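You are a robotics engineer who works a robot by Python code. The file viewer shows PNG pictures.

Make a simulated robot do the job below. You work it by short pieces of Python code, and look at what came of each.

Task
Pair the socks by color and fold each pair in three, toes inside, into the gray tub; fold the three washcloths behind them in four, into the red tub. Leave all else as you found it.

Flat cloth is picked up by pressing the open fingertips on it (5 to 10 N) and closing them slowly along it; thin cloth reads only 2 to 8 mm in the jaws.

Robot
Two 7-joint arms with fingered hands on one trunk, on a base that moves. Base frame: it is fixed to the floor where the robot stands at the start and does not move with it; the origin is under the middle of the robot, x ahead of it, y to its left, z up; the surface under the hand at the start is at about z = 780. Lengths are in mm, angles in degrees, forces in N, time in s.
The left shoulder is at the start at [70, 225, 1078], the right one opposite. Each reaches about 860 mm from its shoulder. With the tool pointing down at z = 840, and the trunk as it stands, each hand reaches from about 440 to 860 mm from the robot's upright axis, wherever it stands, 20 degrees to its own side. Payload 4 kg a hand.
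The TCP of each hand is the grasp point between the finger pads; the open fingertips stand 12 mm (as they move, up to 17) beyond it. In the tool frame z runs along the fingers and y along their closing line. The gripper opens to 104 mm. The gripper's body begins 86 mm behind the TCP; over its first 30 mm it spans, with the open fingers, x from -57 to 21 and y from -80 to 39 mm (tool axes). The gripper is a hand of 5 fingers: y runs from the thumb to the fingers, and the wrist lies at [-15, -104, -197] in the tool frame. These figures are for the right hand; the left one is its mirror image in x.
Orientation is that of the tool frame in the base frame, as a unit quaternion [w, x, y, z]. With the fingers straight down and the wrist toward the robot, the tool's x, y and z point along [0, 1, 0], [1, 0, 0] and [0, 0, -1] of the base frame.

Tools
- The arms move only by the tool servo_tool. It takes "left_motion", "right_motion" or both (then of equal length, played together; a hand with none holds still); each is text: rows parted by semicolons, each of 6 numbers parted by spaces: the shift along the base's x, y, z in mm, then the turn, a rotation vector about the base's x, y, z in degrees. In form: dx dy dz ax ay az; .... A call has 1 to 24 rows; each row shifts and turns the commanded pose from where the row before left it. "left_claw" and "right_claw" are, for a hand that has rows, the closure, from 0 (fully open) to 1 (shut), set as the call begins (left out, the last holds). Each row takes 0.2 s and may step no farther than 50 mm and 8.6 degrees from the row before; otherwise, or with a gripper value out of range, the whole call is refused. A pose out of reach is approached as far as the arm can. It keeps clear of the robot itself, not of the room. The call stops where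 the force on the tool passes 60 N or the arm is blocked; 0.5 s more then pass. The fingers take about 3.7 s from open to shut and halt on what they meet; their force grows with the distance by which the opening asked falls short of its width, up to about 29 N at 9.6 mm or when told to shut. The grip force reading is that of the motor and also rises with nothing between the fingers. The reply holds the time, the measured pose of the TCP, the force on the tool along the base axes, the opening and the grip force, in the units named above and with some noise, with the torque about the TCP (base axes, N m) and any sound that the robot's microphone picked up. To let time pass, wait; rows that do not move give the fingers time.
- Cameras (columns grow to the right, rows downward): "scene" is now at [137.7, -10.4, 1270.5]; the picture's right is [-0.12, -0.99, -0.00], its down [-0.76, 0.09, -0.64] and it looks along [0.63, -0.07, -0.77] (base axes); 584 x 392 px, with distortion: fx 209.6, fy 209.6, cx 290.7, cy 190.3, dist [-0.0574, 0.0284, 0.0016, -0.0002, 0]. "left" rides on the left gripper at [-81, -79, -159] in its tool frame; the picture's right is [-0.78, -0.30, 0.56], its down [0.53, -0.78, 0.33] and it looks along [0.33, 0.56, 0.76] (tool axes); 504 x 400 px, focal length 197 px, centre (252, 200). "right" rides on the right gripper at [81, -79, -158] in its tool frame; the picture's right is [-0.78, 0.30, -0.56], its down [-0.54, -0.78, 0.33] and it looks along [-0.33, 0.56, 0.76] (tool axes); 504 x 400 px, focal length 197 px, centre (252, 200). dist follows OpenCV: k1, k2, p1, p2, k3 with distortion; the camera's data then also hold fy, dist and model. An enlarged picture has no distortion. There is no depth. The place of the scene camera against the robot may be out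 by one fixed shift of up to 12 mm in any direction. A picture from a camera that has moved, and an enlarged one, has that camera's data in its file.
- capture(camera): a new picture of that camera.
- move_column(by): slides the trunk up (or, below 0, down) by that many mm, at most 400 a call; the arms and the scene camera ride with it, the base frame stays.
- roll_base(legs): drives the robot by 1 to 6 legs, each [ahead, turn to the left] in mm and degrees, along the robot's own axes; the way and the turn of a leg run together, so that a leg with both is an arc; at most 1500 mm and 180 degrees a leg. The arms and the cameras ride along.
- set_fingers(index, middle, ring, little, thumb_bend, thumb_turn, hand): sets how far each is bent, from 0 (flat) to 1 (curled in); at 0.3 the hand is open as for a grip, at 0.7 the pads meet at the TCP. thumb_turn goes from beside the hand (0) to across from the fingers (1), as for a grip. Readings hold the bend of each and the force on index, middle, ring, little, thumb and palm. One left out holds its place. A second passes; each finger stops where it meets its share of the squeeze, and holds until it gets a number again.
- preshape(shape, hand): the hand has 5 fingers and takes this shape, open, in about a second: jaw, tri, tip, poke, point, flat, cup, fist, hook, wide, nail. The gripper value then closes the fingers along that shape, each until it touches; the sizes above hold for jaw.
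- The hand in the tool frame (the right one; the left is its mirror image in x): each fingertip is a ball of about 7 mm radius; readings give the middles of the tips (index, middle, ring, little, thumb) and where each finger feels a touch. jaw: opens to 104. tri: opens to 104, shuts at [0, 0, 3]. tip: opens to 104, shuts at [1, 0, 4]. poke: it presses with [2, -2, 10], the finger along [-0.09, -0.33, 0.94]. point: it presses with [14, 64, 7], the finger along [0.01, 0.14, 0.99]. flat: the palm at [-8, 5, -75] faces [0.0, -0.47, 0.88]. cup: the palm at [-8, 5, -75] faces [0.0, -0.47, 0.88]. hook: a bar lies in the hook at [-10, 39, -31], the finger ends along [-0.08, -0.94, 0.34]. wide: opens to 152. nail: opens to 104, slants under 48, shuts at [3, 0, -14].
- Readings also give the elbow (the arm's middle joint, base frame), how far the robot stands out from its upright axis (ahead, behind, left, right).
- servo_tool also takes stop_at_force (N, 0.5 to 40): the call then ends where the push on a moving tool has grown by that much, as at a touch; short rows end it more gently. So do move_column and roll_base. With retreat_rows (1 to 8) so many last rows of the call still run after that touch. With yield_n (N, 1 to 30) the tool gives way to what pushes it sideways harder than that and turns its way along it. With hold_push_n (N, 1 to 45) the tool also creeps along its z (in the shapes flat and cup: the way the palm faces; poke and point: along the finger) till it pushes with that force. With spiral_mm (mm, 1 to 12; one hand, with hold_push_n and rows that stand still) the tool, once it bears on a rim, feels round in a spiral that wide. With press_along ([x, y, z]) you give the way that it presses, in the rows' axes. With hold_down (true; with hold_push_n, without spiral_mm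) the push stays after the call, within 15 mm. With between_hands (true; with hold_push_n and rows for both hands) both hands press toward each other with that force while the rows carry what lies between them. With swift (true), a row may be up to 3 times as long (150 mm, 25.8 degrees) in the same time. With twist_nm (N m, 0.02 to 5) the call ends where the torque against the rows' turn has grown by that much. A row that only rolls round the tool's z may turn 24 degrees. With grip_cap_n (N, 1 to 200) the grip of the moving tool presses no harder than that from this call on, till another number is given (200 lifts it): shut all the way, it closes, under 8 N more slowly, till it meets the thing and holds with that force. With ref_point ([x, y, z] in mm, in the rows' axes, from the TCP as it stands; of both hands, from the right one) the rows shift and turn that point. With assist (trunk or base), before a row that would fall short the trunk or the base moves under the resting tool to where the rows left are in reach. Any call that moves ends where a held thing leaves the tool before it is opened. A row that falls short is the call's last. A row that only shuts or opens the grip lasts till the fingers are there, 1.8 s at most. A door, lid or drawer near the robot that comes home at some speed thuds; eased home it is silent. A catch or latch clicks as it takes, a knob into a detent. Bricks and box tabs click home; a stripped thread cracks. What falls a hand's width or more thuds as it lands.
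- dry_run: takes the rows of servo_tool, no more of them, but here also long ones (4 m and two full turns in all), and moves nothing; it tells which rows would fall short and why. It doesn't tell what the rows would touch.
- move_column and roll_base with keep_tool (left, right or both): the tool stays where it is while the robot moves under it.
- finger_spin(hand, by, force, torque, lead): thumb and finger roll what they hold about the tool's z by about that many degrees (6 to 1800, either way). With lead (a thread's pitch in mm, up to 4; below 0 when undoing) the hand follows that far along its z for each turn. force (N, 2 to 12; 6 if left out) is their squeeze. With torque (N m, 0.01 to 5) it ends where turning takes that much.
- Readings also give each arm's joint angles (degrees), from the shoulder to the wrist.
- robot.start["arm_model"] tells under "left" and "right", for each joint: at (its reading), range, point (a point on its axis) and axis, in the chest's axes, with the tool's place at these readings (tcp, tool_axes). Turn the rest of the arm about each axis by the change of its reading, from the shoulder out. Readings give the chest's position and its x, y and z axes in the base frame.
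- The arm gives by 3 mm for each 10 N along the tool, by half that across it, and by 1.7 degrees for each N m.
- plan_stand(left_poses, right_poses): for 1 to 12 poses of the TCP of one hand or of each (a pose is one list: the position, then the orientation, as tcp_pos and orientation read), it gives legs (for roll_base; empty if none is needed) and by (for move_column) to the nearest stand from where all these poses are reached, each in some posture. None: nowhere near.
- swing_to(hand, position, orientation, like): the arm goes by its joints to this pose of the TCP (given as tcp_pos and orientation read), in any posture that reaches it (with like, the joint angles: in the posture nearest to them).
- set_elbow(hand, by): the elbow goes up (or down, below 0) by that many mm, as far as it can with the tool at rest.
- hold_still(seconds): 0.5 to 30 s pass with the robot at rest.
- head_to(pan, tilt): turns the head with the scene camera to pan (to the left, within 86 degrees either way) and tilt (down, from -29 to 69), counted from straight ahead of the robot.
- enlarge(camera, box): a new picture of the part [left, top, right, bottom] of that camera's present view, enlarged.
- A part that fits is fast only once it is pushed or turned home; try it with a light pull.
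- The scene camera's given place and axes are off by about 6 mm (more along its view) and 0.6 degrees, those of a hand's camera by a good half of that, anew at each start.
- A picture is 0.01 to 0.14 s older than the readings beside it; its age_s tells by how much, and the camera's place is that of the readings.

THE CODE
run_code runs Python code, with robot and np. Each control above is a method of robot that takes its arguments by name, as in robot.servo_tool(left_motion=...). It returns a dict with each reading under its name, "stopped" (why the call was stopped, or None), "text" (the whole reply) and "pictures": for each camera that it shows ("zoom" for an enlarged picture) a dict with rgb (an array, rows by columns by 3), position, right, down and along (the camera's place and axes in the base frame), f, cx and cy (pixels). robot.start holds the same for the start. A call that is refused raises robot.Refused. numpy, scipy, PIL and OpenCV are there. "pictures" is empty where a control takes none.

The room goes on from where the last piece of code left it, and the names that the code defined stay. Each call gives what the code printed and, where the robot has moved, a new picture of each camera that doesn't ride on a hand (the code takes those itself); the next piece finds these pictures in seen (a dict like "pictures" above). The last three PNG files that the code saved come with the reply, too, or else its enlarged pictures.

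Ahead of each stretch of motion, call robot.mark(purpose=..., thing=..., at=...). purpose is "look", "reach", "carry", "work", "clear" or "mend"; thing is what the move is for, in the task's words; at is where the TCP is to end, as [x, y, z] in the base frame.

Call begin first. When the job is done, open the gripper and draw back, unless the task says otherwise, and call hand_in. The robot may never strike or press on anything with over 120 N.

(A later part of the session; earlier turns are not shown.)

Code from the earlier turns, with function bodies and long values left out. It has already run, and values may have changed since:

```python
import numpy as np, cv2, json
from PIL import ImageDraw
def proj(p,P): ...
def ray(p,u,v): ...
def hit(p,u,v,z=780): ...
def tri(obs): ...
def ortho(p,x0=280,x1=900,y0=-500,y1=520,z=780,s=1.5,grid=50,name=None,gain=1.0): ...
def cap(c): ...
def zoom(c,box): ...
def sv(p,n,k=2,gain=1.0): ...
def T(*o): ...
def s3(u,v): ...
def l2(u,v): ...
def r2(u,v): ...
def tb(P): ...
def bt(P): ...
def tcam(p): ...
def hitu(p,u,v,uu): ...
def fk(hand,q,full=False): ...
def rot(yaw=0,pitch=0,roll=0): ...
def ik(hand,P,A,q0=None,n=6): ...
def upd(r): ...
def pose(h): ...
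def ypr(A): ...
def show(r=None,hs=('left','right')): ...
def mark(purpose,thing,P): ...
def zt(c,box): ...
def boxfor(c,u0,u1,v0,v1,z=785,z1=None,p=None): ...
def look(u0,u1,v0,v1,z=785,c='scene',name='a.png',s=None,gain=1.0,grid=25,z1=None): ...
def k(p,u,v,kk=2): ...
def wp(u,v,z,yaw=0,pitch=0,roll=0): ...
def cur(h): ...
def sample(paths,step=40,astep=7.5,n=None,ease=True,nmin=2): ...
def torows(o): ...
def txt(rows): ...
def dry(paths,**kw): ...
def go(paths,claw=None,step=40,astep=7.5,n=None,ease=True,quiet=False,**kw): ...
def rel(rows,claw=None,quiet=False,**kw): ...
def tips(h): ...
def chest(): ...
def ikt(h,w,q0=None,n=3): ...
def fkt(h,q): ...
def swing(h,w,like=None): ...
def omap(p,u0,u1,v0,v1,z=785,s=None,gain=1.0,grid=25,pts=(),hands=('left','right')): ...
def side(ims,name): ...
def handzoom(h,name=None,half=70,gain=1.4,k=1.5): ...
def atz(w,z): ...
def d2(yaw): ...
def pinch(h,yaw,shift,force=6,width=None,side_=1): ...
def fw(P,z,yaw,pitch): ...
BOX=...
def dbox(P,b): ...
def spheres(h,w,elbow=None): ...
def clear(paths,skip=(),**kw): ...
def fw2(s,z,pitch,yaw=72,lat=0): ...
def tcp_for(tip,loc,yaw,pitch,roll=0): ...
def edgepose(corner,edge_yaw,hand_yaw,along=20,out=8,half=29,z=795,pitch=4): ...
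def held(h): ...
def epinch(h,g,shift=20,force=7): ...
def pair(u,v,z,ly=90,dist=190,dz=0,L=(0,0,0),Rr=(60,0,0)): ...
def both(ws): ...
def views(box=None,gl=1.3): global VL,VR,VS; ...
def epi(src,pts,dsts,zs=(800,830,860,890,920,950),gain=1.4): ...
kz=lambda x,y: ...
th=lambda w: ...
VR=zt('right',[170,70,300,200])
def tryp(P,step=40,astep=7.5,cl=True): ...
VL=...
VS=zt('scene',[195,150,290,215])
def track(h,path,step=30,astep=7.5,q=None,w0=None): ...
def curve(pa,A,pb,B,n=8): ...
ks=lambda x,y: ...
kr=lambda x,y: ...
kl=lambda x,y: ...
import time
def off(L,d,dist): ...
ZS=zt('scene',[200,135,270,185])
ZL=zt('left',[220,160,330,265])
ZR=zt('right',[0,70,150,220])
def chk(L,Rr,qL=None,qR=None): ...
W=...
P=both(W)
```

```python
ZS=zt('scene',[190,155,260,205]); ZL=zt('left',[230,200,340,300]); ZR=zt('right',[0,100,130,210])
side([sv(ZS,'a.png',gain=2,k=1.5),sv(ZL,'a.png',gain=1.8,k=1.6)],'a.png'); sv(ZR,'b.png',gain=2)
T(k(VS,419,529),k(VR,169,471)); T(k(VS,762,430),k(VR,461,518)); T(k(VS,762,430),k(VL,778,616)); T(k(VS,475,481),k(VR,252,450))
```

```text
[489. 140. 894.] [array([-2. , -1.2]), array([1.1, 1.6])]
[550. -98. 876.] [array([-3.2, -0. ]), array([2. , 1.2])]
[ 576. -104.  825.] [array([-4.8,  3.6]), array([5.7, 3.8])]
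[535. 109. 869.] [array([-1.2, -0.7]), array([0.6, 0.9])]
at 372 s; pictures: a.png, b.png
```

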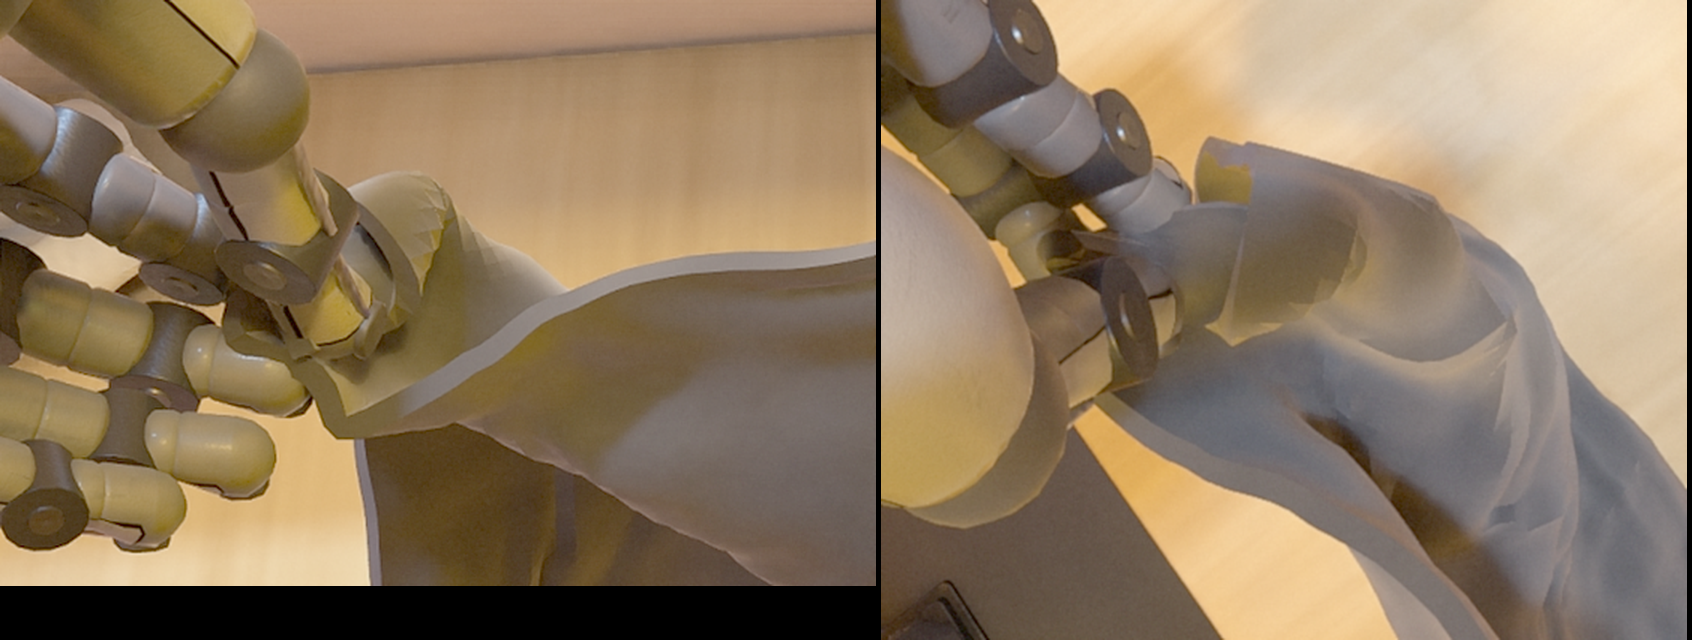

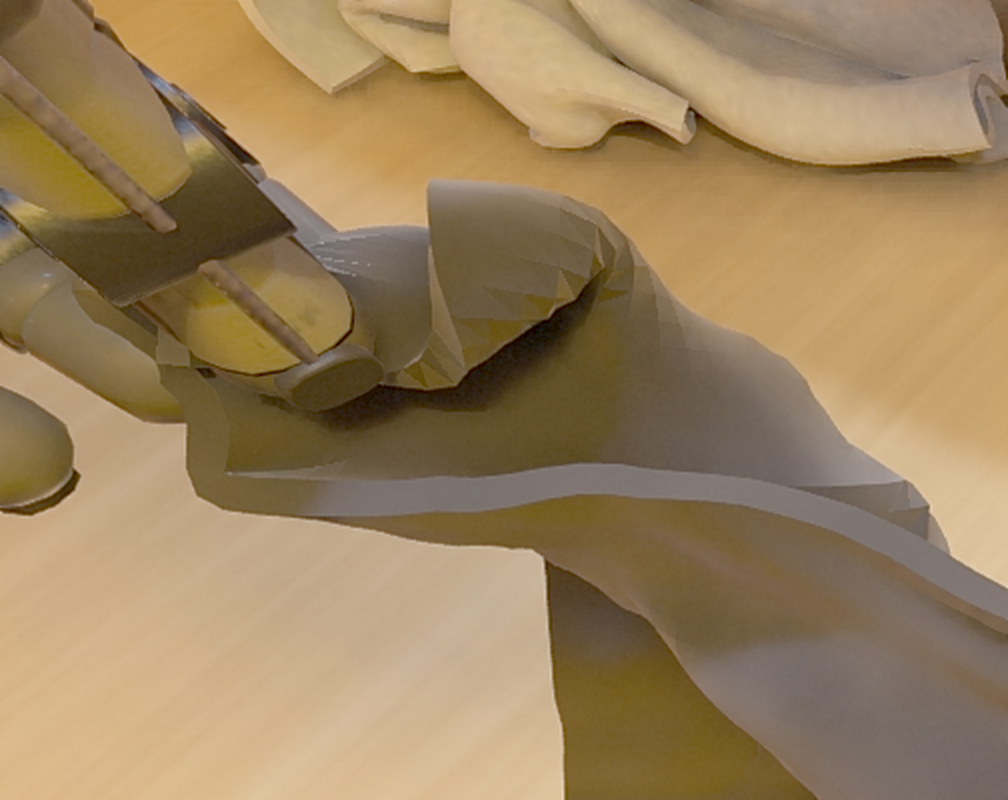

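```python
ZS=zt('scene',[210,185,330,250]); ZL=zt('left',[300,240,440,390]); ZR=zt('right',[60,170,260,280])
sv(ZS,'a.png',gain=2); sv(ZL,'b.png',gain=1.7); sv(ZR,'c.png',gain=2)
```

```text
at 372 s; pictures: a.png, b.png, c.png
```

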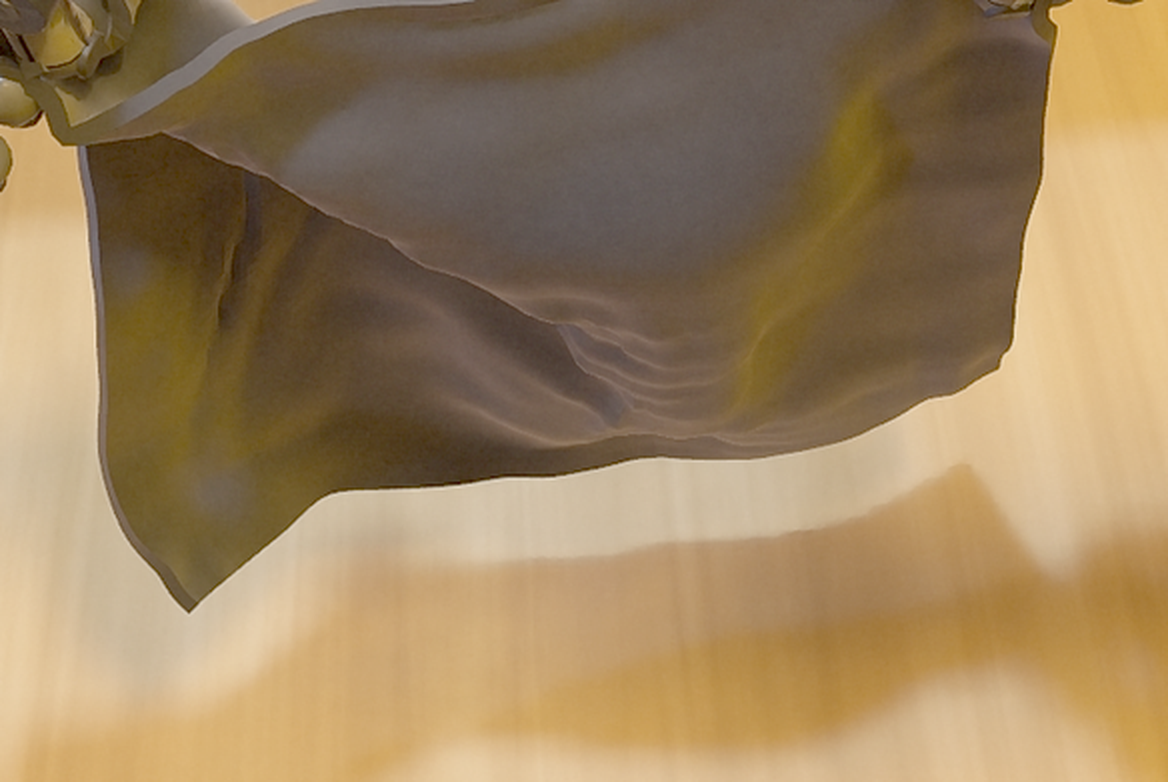

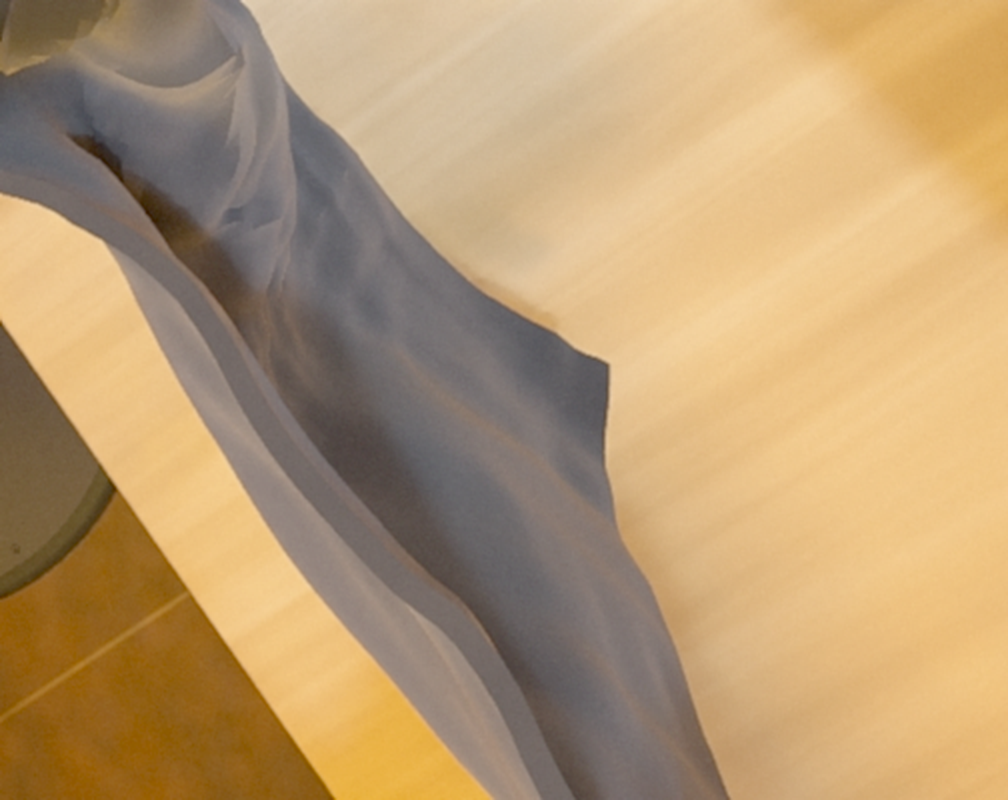

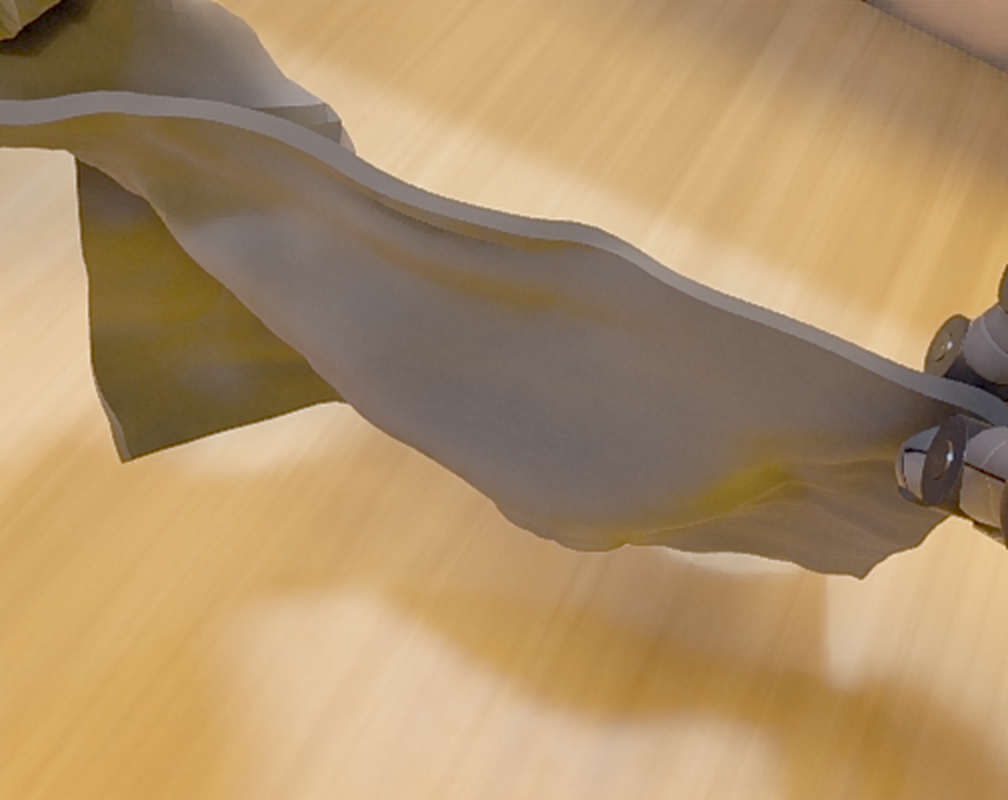

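```python
T(k(ZS,999,368),k(ZR,862,578)); T(k(ZS,999,368),k(ZL,609,364)); T(k(ZR,862,578),k(ZL,609,364)); T(k(ZS,189,611),k(ZR,124,461))
ims=[]
for p in (ZS,ZR):
    im=sv(p,'a.png',gain=2); d=ImageDraw.Draw(im); q=k(ZL,609,364)
    for z in (820,840,860,880,900):
        X=hit(ZL,q[1],q[2],z); c=proj(p,X)*2; d.ellipse([c[0]-3,c[1]-3,c[0]+3,c[1]+3],fill=(255,0,0)); d.text((c[0]+4,c[1]),str(X.round(0)),fill=(255,0,0))
    ims.append(im.resize((int(im.width*.8),int(im.height*.8))))
side(ims,'a.png')
```

```text
[549. -98. 874.] [array([-3.5,  0.1]), array([2.4, 1.3])]
[ 576. -103.  823.] [array([-8.6,  6.4]), array([11.5,  7.4])]
[ 573. -109.  793.] [array([ 1.3, -0.8]), array([-2.3, -0.4])]
[487. 140. 890.] [array([-4.8, -3. ]), array([2.9, 4. ])]
at 372 s; pictures: a.png
```

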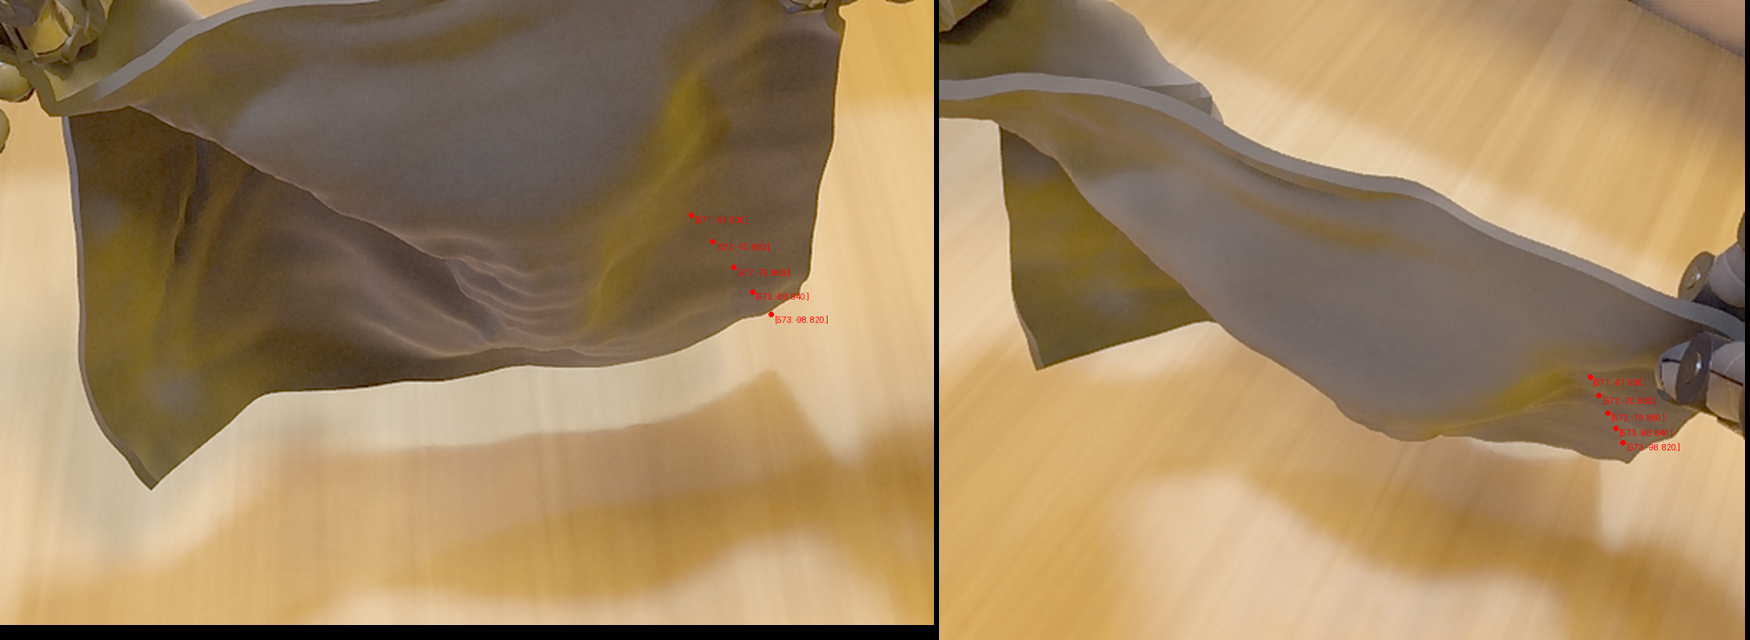

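```python
Lo=(78,-20,-10); Ro=(0,0,16)
W=[pair(565,30,1060,90,215,22,Lo,Ro),pair(582,30,1015,90,218,33,Lo,Ro),pair(560,30,975,90,218,35,Lo,Ro),pair(517,30,930,90,218,33,Lo,Ro),pair(480,30,887,90,218,28,(78,-22,-4),(0,-4,14))]
P=both(W)
if tryp(P,step=20):
    mark('work','dark gray washcloth',W[-1][0][:3])
    r=go(P,step=18); views([180,150,360,300],gl=1.7)
```

```text
left {'shelf': (44, 4), 'red': (40, 4)}
right {'shelf': (47, 3)}
hands (83, 0)
17 ok
t 375.6 stopped None
  left [480.1 138.8 872.8] [ 77.9 -22.1  -4. ] F [0.2 2.6 0.6] w 0.0 gf 29.1 ff [0.0, 0.1, 0.1, 0.0, 0.1, 0.0] q [88, 36, -111, 123, 70, -87, 170]
  right [479.7 -78.  900.4] [ 0.4 -4.2 14.2] F [ 0.7 -0.1 -1.1] w 0.0 gf 29.2 ff [0.0, 0.0, 0.0, 0.0, 0.1, 0.0] q [51, 48, -75, 137, 30, -81, 89]
at 376 s; pictures: scene, a.png, b.png, c.png
```

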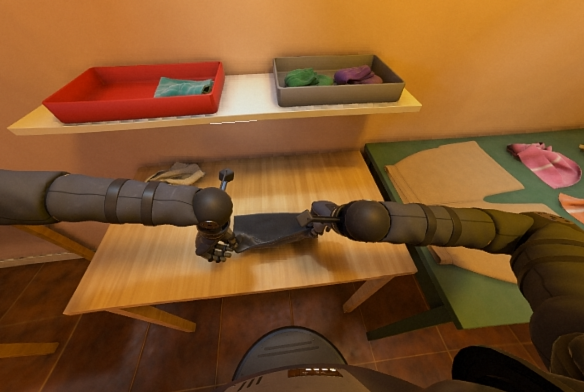

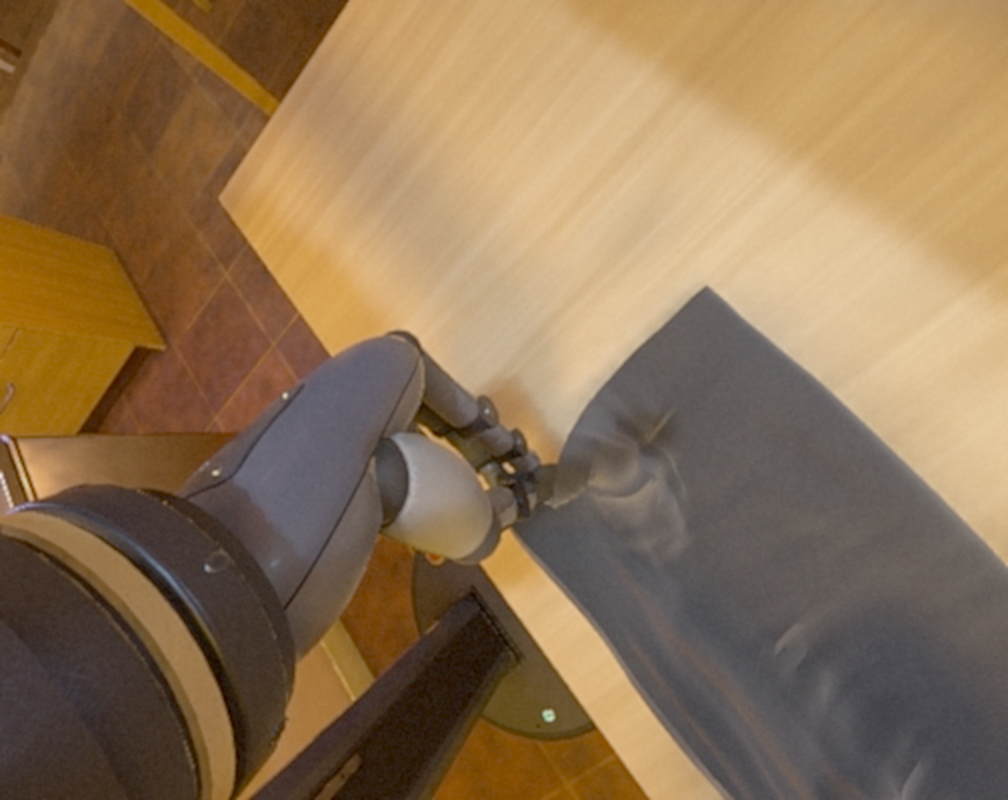

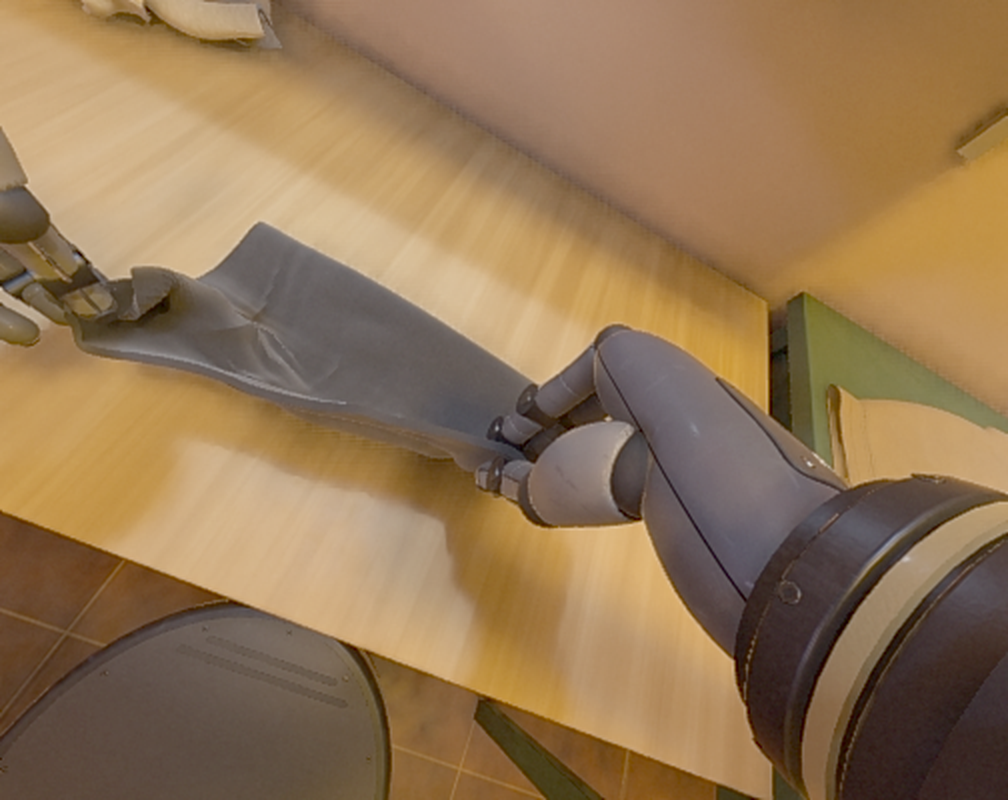

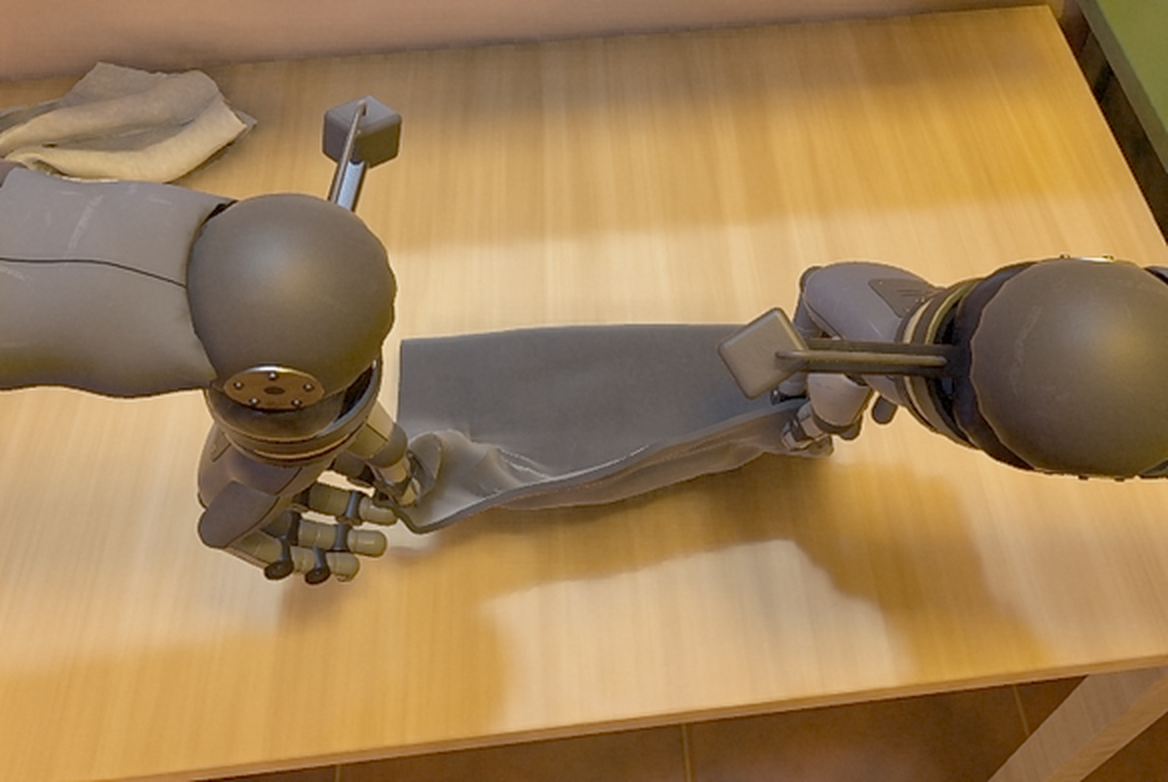

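```python
side([omap(p,430,690,-170,200,784,gain=1.7,s=1.75) for p in (VS,VR,VL)],'a.png')
for p,xy in [(VS,(402,340)),(VL,(707,286)),(VR,(262,222)),(VS,(600,324)),(VS,(740,324)),(VR,(530,383)),(VS,(830,455))]:
    q=k(p,*xy); print(hit(p,q[1],q[2],784).round(0))
ZS=zt('scene',[290,195,345,245]); ZR=zt('right',[220,170,320,260]); side([sv(ZS,'b.png',gain=1.9,k=1.6),sv(ZR,'b.png',gain=1.9,k=1.6)],'b.png')
```

```text
[634. 155. 784.]
[626. 154. 784.]
[635. 167. 784.]
[632.  21. 784.]
[622. -75. 784.]
[ 613. -100.  784.]
[ 518. -118.  784.]
at 376 s; pictures: a.png, b.png
```

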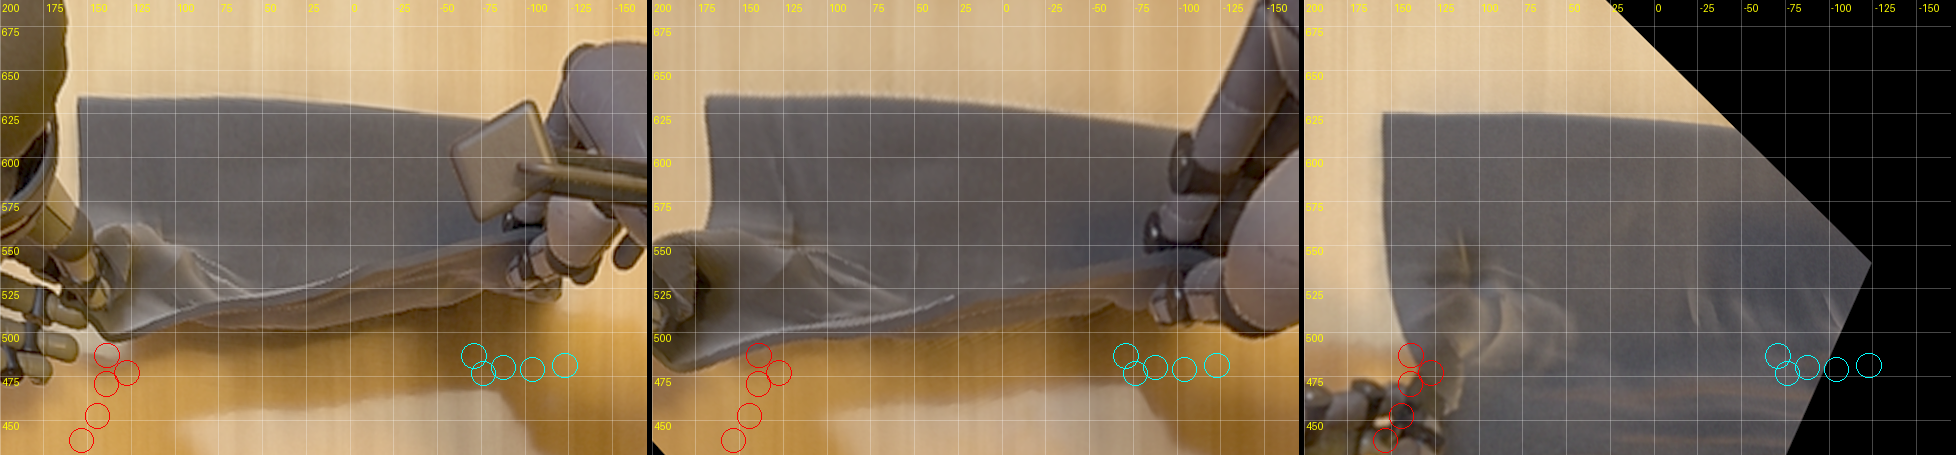

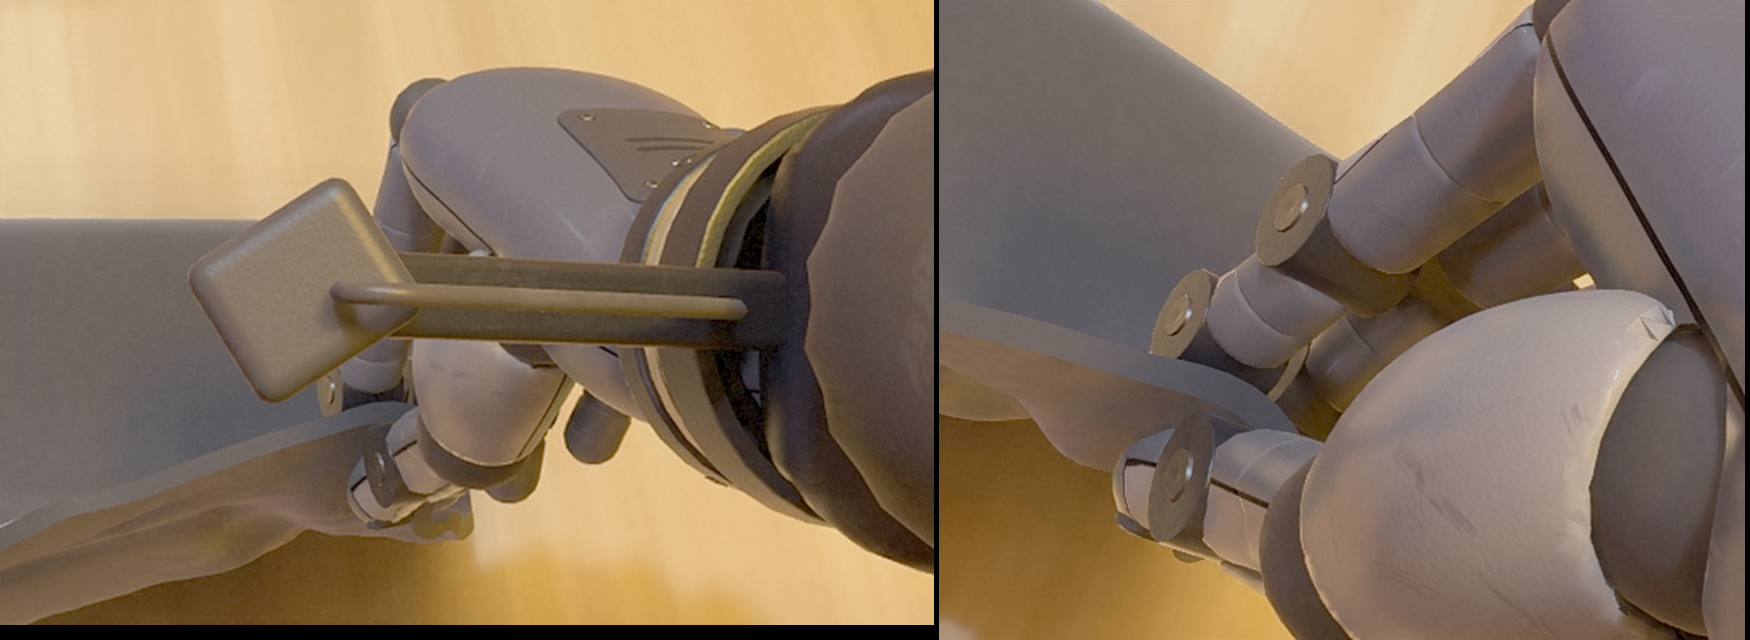

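```python
P={'left':[wp(515,134,876,78,-22,8),wp(552,130,860,78,-22,21),wp(578,126,830,78,-22,32)],
   'right':[wp(520,-83,894,0,-12,11),wp(561,-88,864,-2,-22,8),wp(590,-92,814,-4,-30,6)]}
if tryp(P,step=20):
    mark('work','dark gray washcloth',P['left'][-1][:3])
    r=go(P,step=16); views([200,160,350,280],gl=1.7)
```

```text
left {'shelf': (25, 5), 'red': (51, 6), 'table': (54, 6)}
right {'shelf': (69, 6), 'table': (28, 6)}
hands (45, 6)
10 ok
t 378.3 stopped None
  left [578.5 125.3 830. ] [ 78.1 -21.9  32. ] F [1.2 1.4 0.9] w 0.0 gf 29.4 ff [0.0, 0.0, 0.1, 0.0, 0.0, 0.0] q [81, 12, -109, 63, 94, -99, 114]
  right [590.4 -91.5 814. ] [ -3.8 -30.1   6. ] F [-0.9  1.7 -0.7] w 0.0 gf 28.9 ff [0.1, 0.1, 0.0, 0.0, 0.0, 0.0] q [58, 32, -74, 89, 60, -80, 62]
at 379 s; pictures: scene, a.png, b.png, c.png
```

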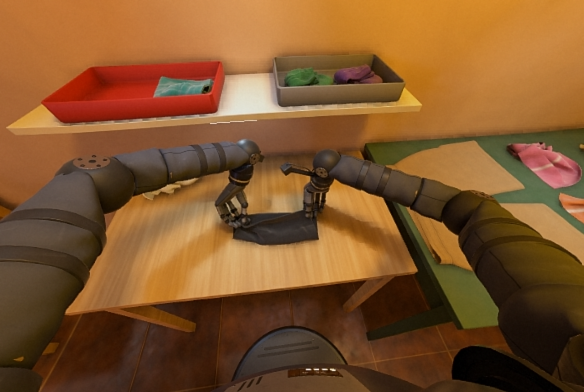

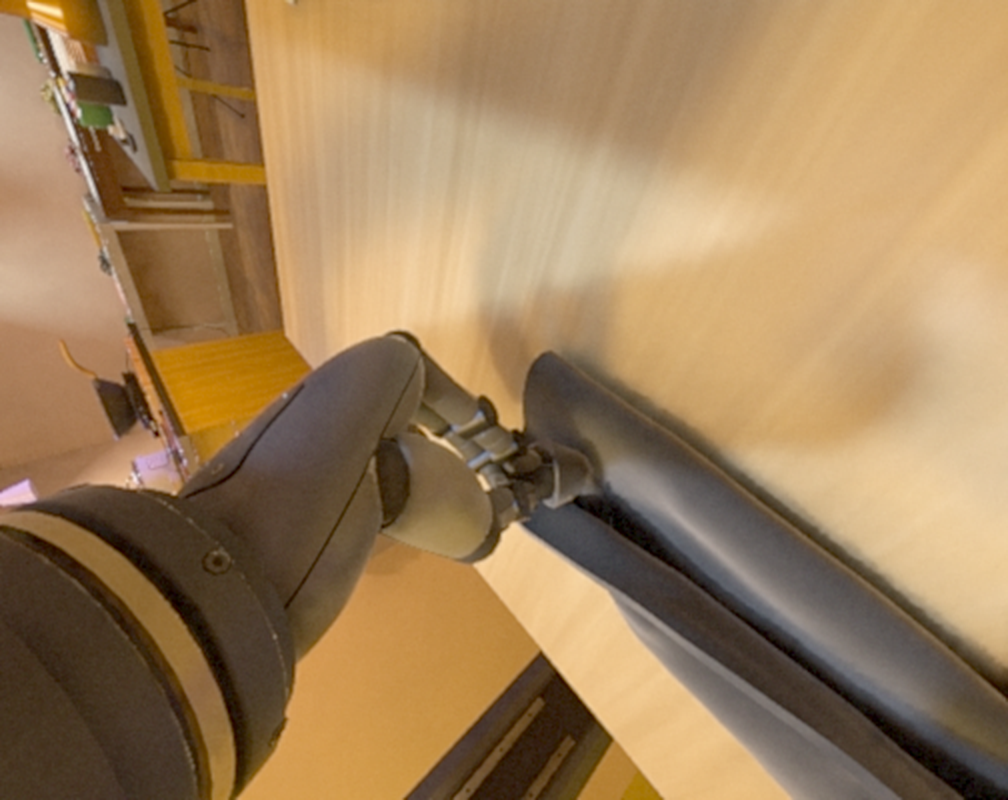

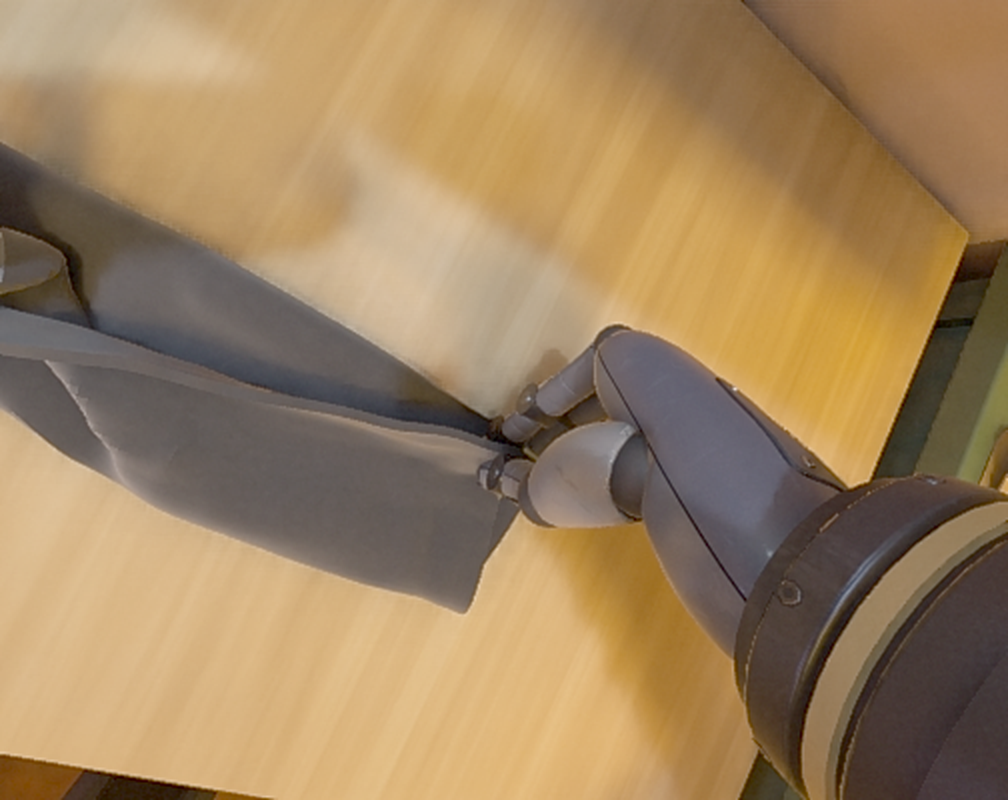

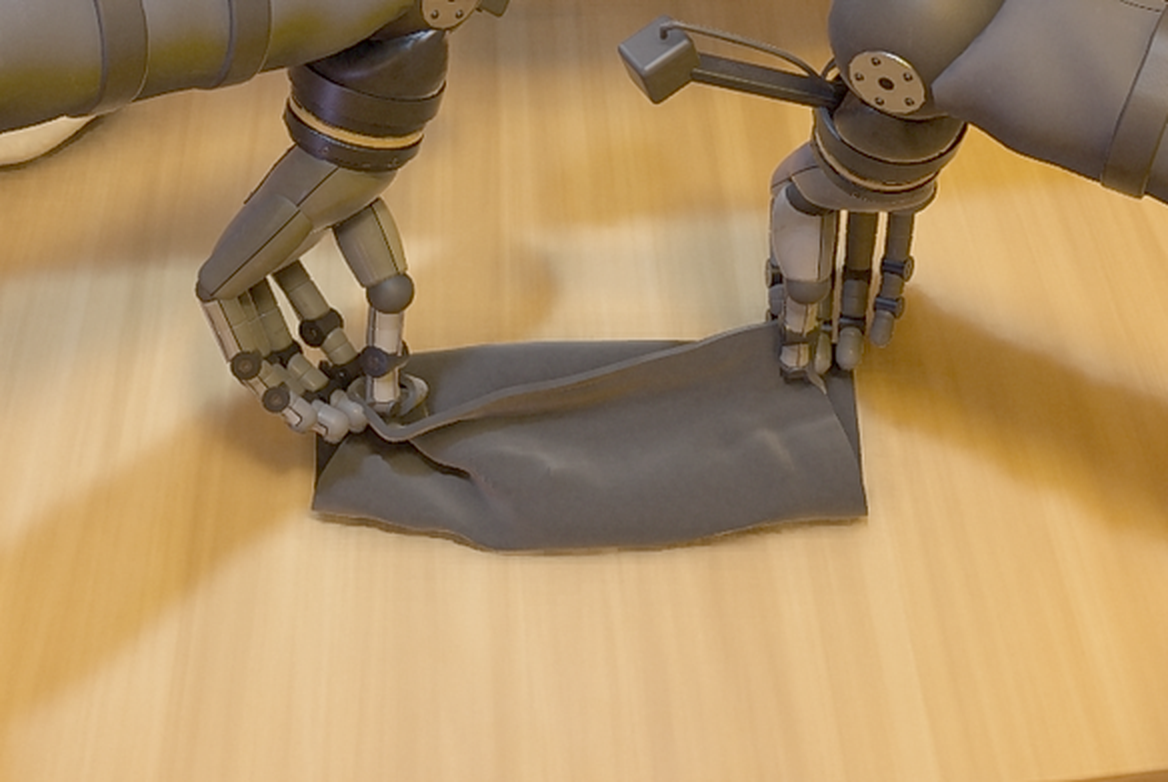

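```python
ZL=zt('left',[245,160,385,290]); sv(ZL,'b.png',gain=1.8)
side([omap(p,450,690,-170,200,786,gain=1.7,s=1.75) for p in (VS,VR,VL)],'a.png')
ZS=zt('scene',[222,205,272,248]); ZS2=zt('scene',[290,200,330,245]); side([sv(ZS,'c.png',gain=1.9,k=1.6),sv(ZS2,'c.png',gain=1.9,k=1.6)],'c.png')
```

```text
at 379 s; pictures: b.png, a.png, c.png
```

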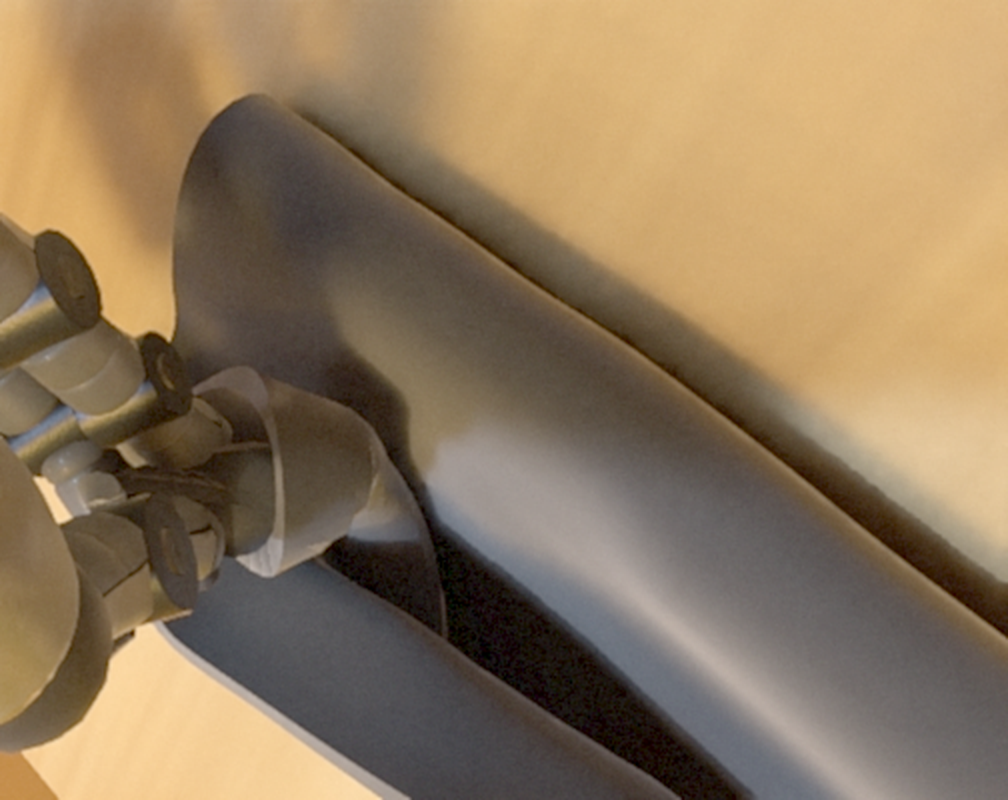

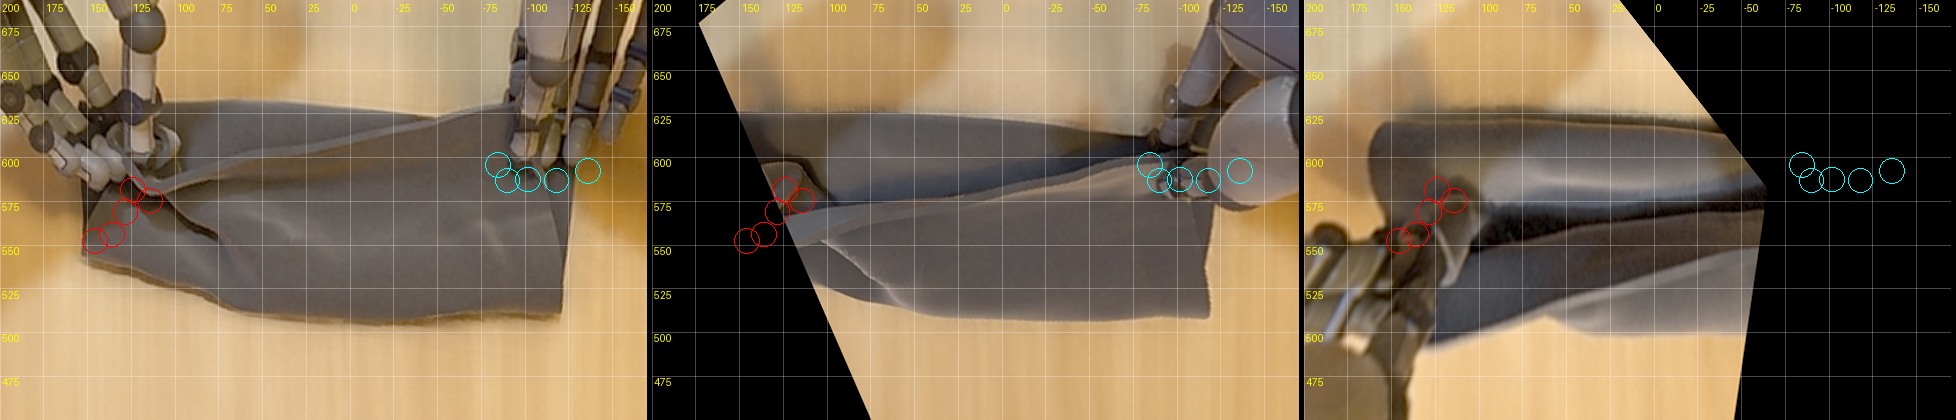

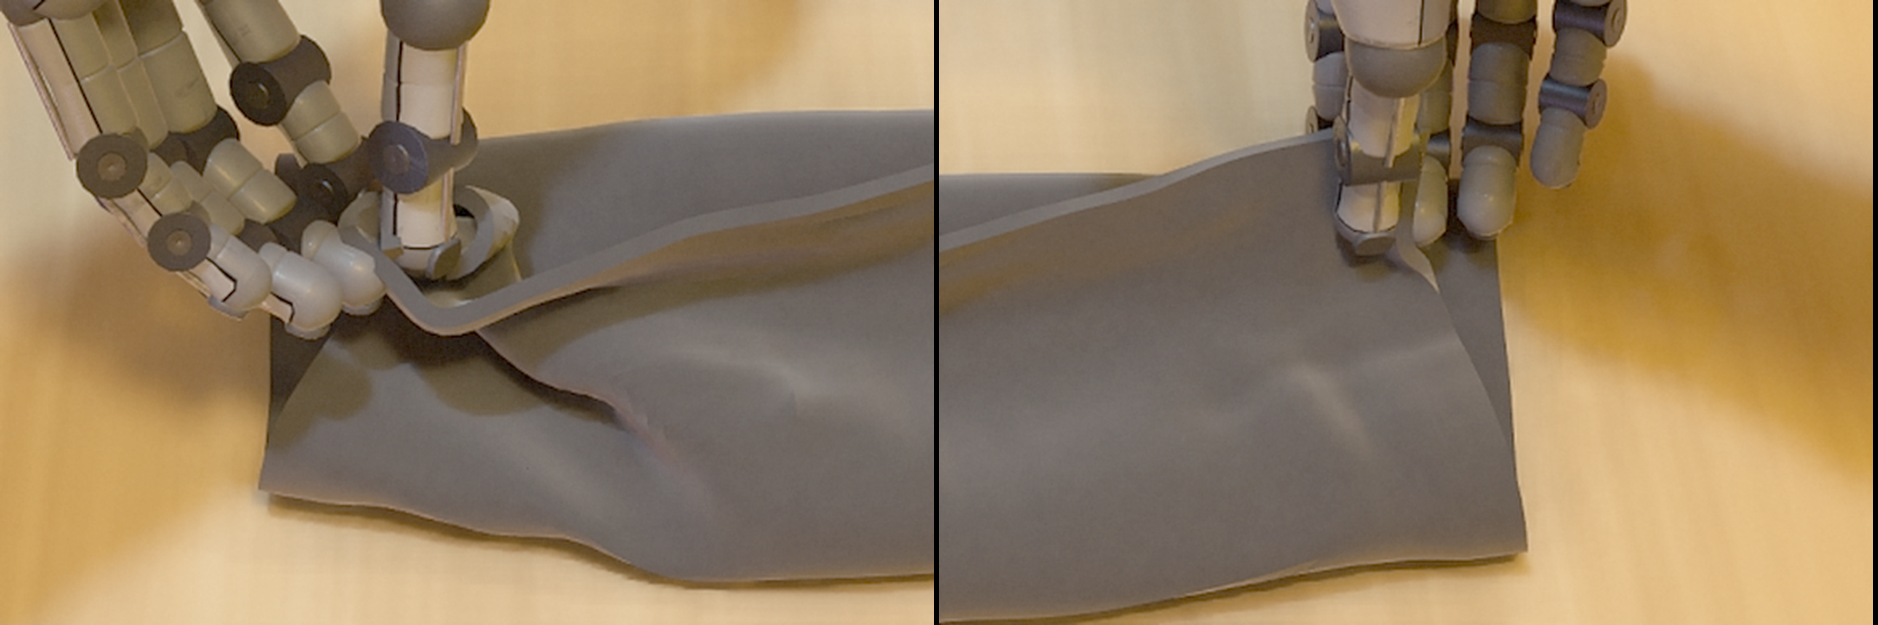

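```python
W=[pair(555,20,890,90,218,0,(78,-22,15),(0,-15,10)),pair(510,25,970,90,218,20,(78,-22,0),(0,-8,14)),pair(495,25,1060,90,218,25,(78,-22,-4),(0,-8,16))]
P=both(W)
if tryp(P,step=25):
    mark('mend','dark gray washcloth',W[-1][0][:3])
    r=go(P,step=22); time.sleep(2); views([190,140,360,290],gl=1.8)
```

```text
left {'shelf': (21, 1), 'red': (49, 1), 'table': (54, 0)}
right {'shelf': (68, 0), 'table': (28, 0)}
hands (44, 0)
14 ok
t 382.3 stopped None
  left [ 494.8  134.3 1047.9] [ 77.7 -22.3  -3.6] F [ 0.1 -0.2  1.4] w 0.0 gf 29.2 ff [0.1, 0.0, 0.0, 0.0, 0.1, 0.0] q [107, 38, -96, 123, 96, -99, 163]
  right [ 494.8  -83.6 1073.1] [-0.2 -7.8 15.6] F [ 0.4  0.2 -1.8] w 0.0 gf 28.9 ff [0.0, 0.0, 0.0, 0.0, 0.0, 0.0] q [74, 46, -58, 136, 68, -97, 87]
at 385 s; pictures: scene, a.png, b.png, c.png
```

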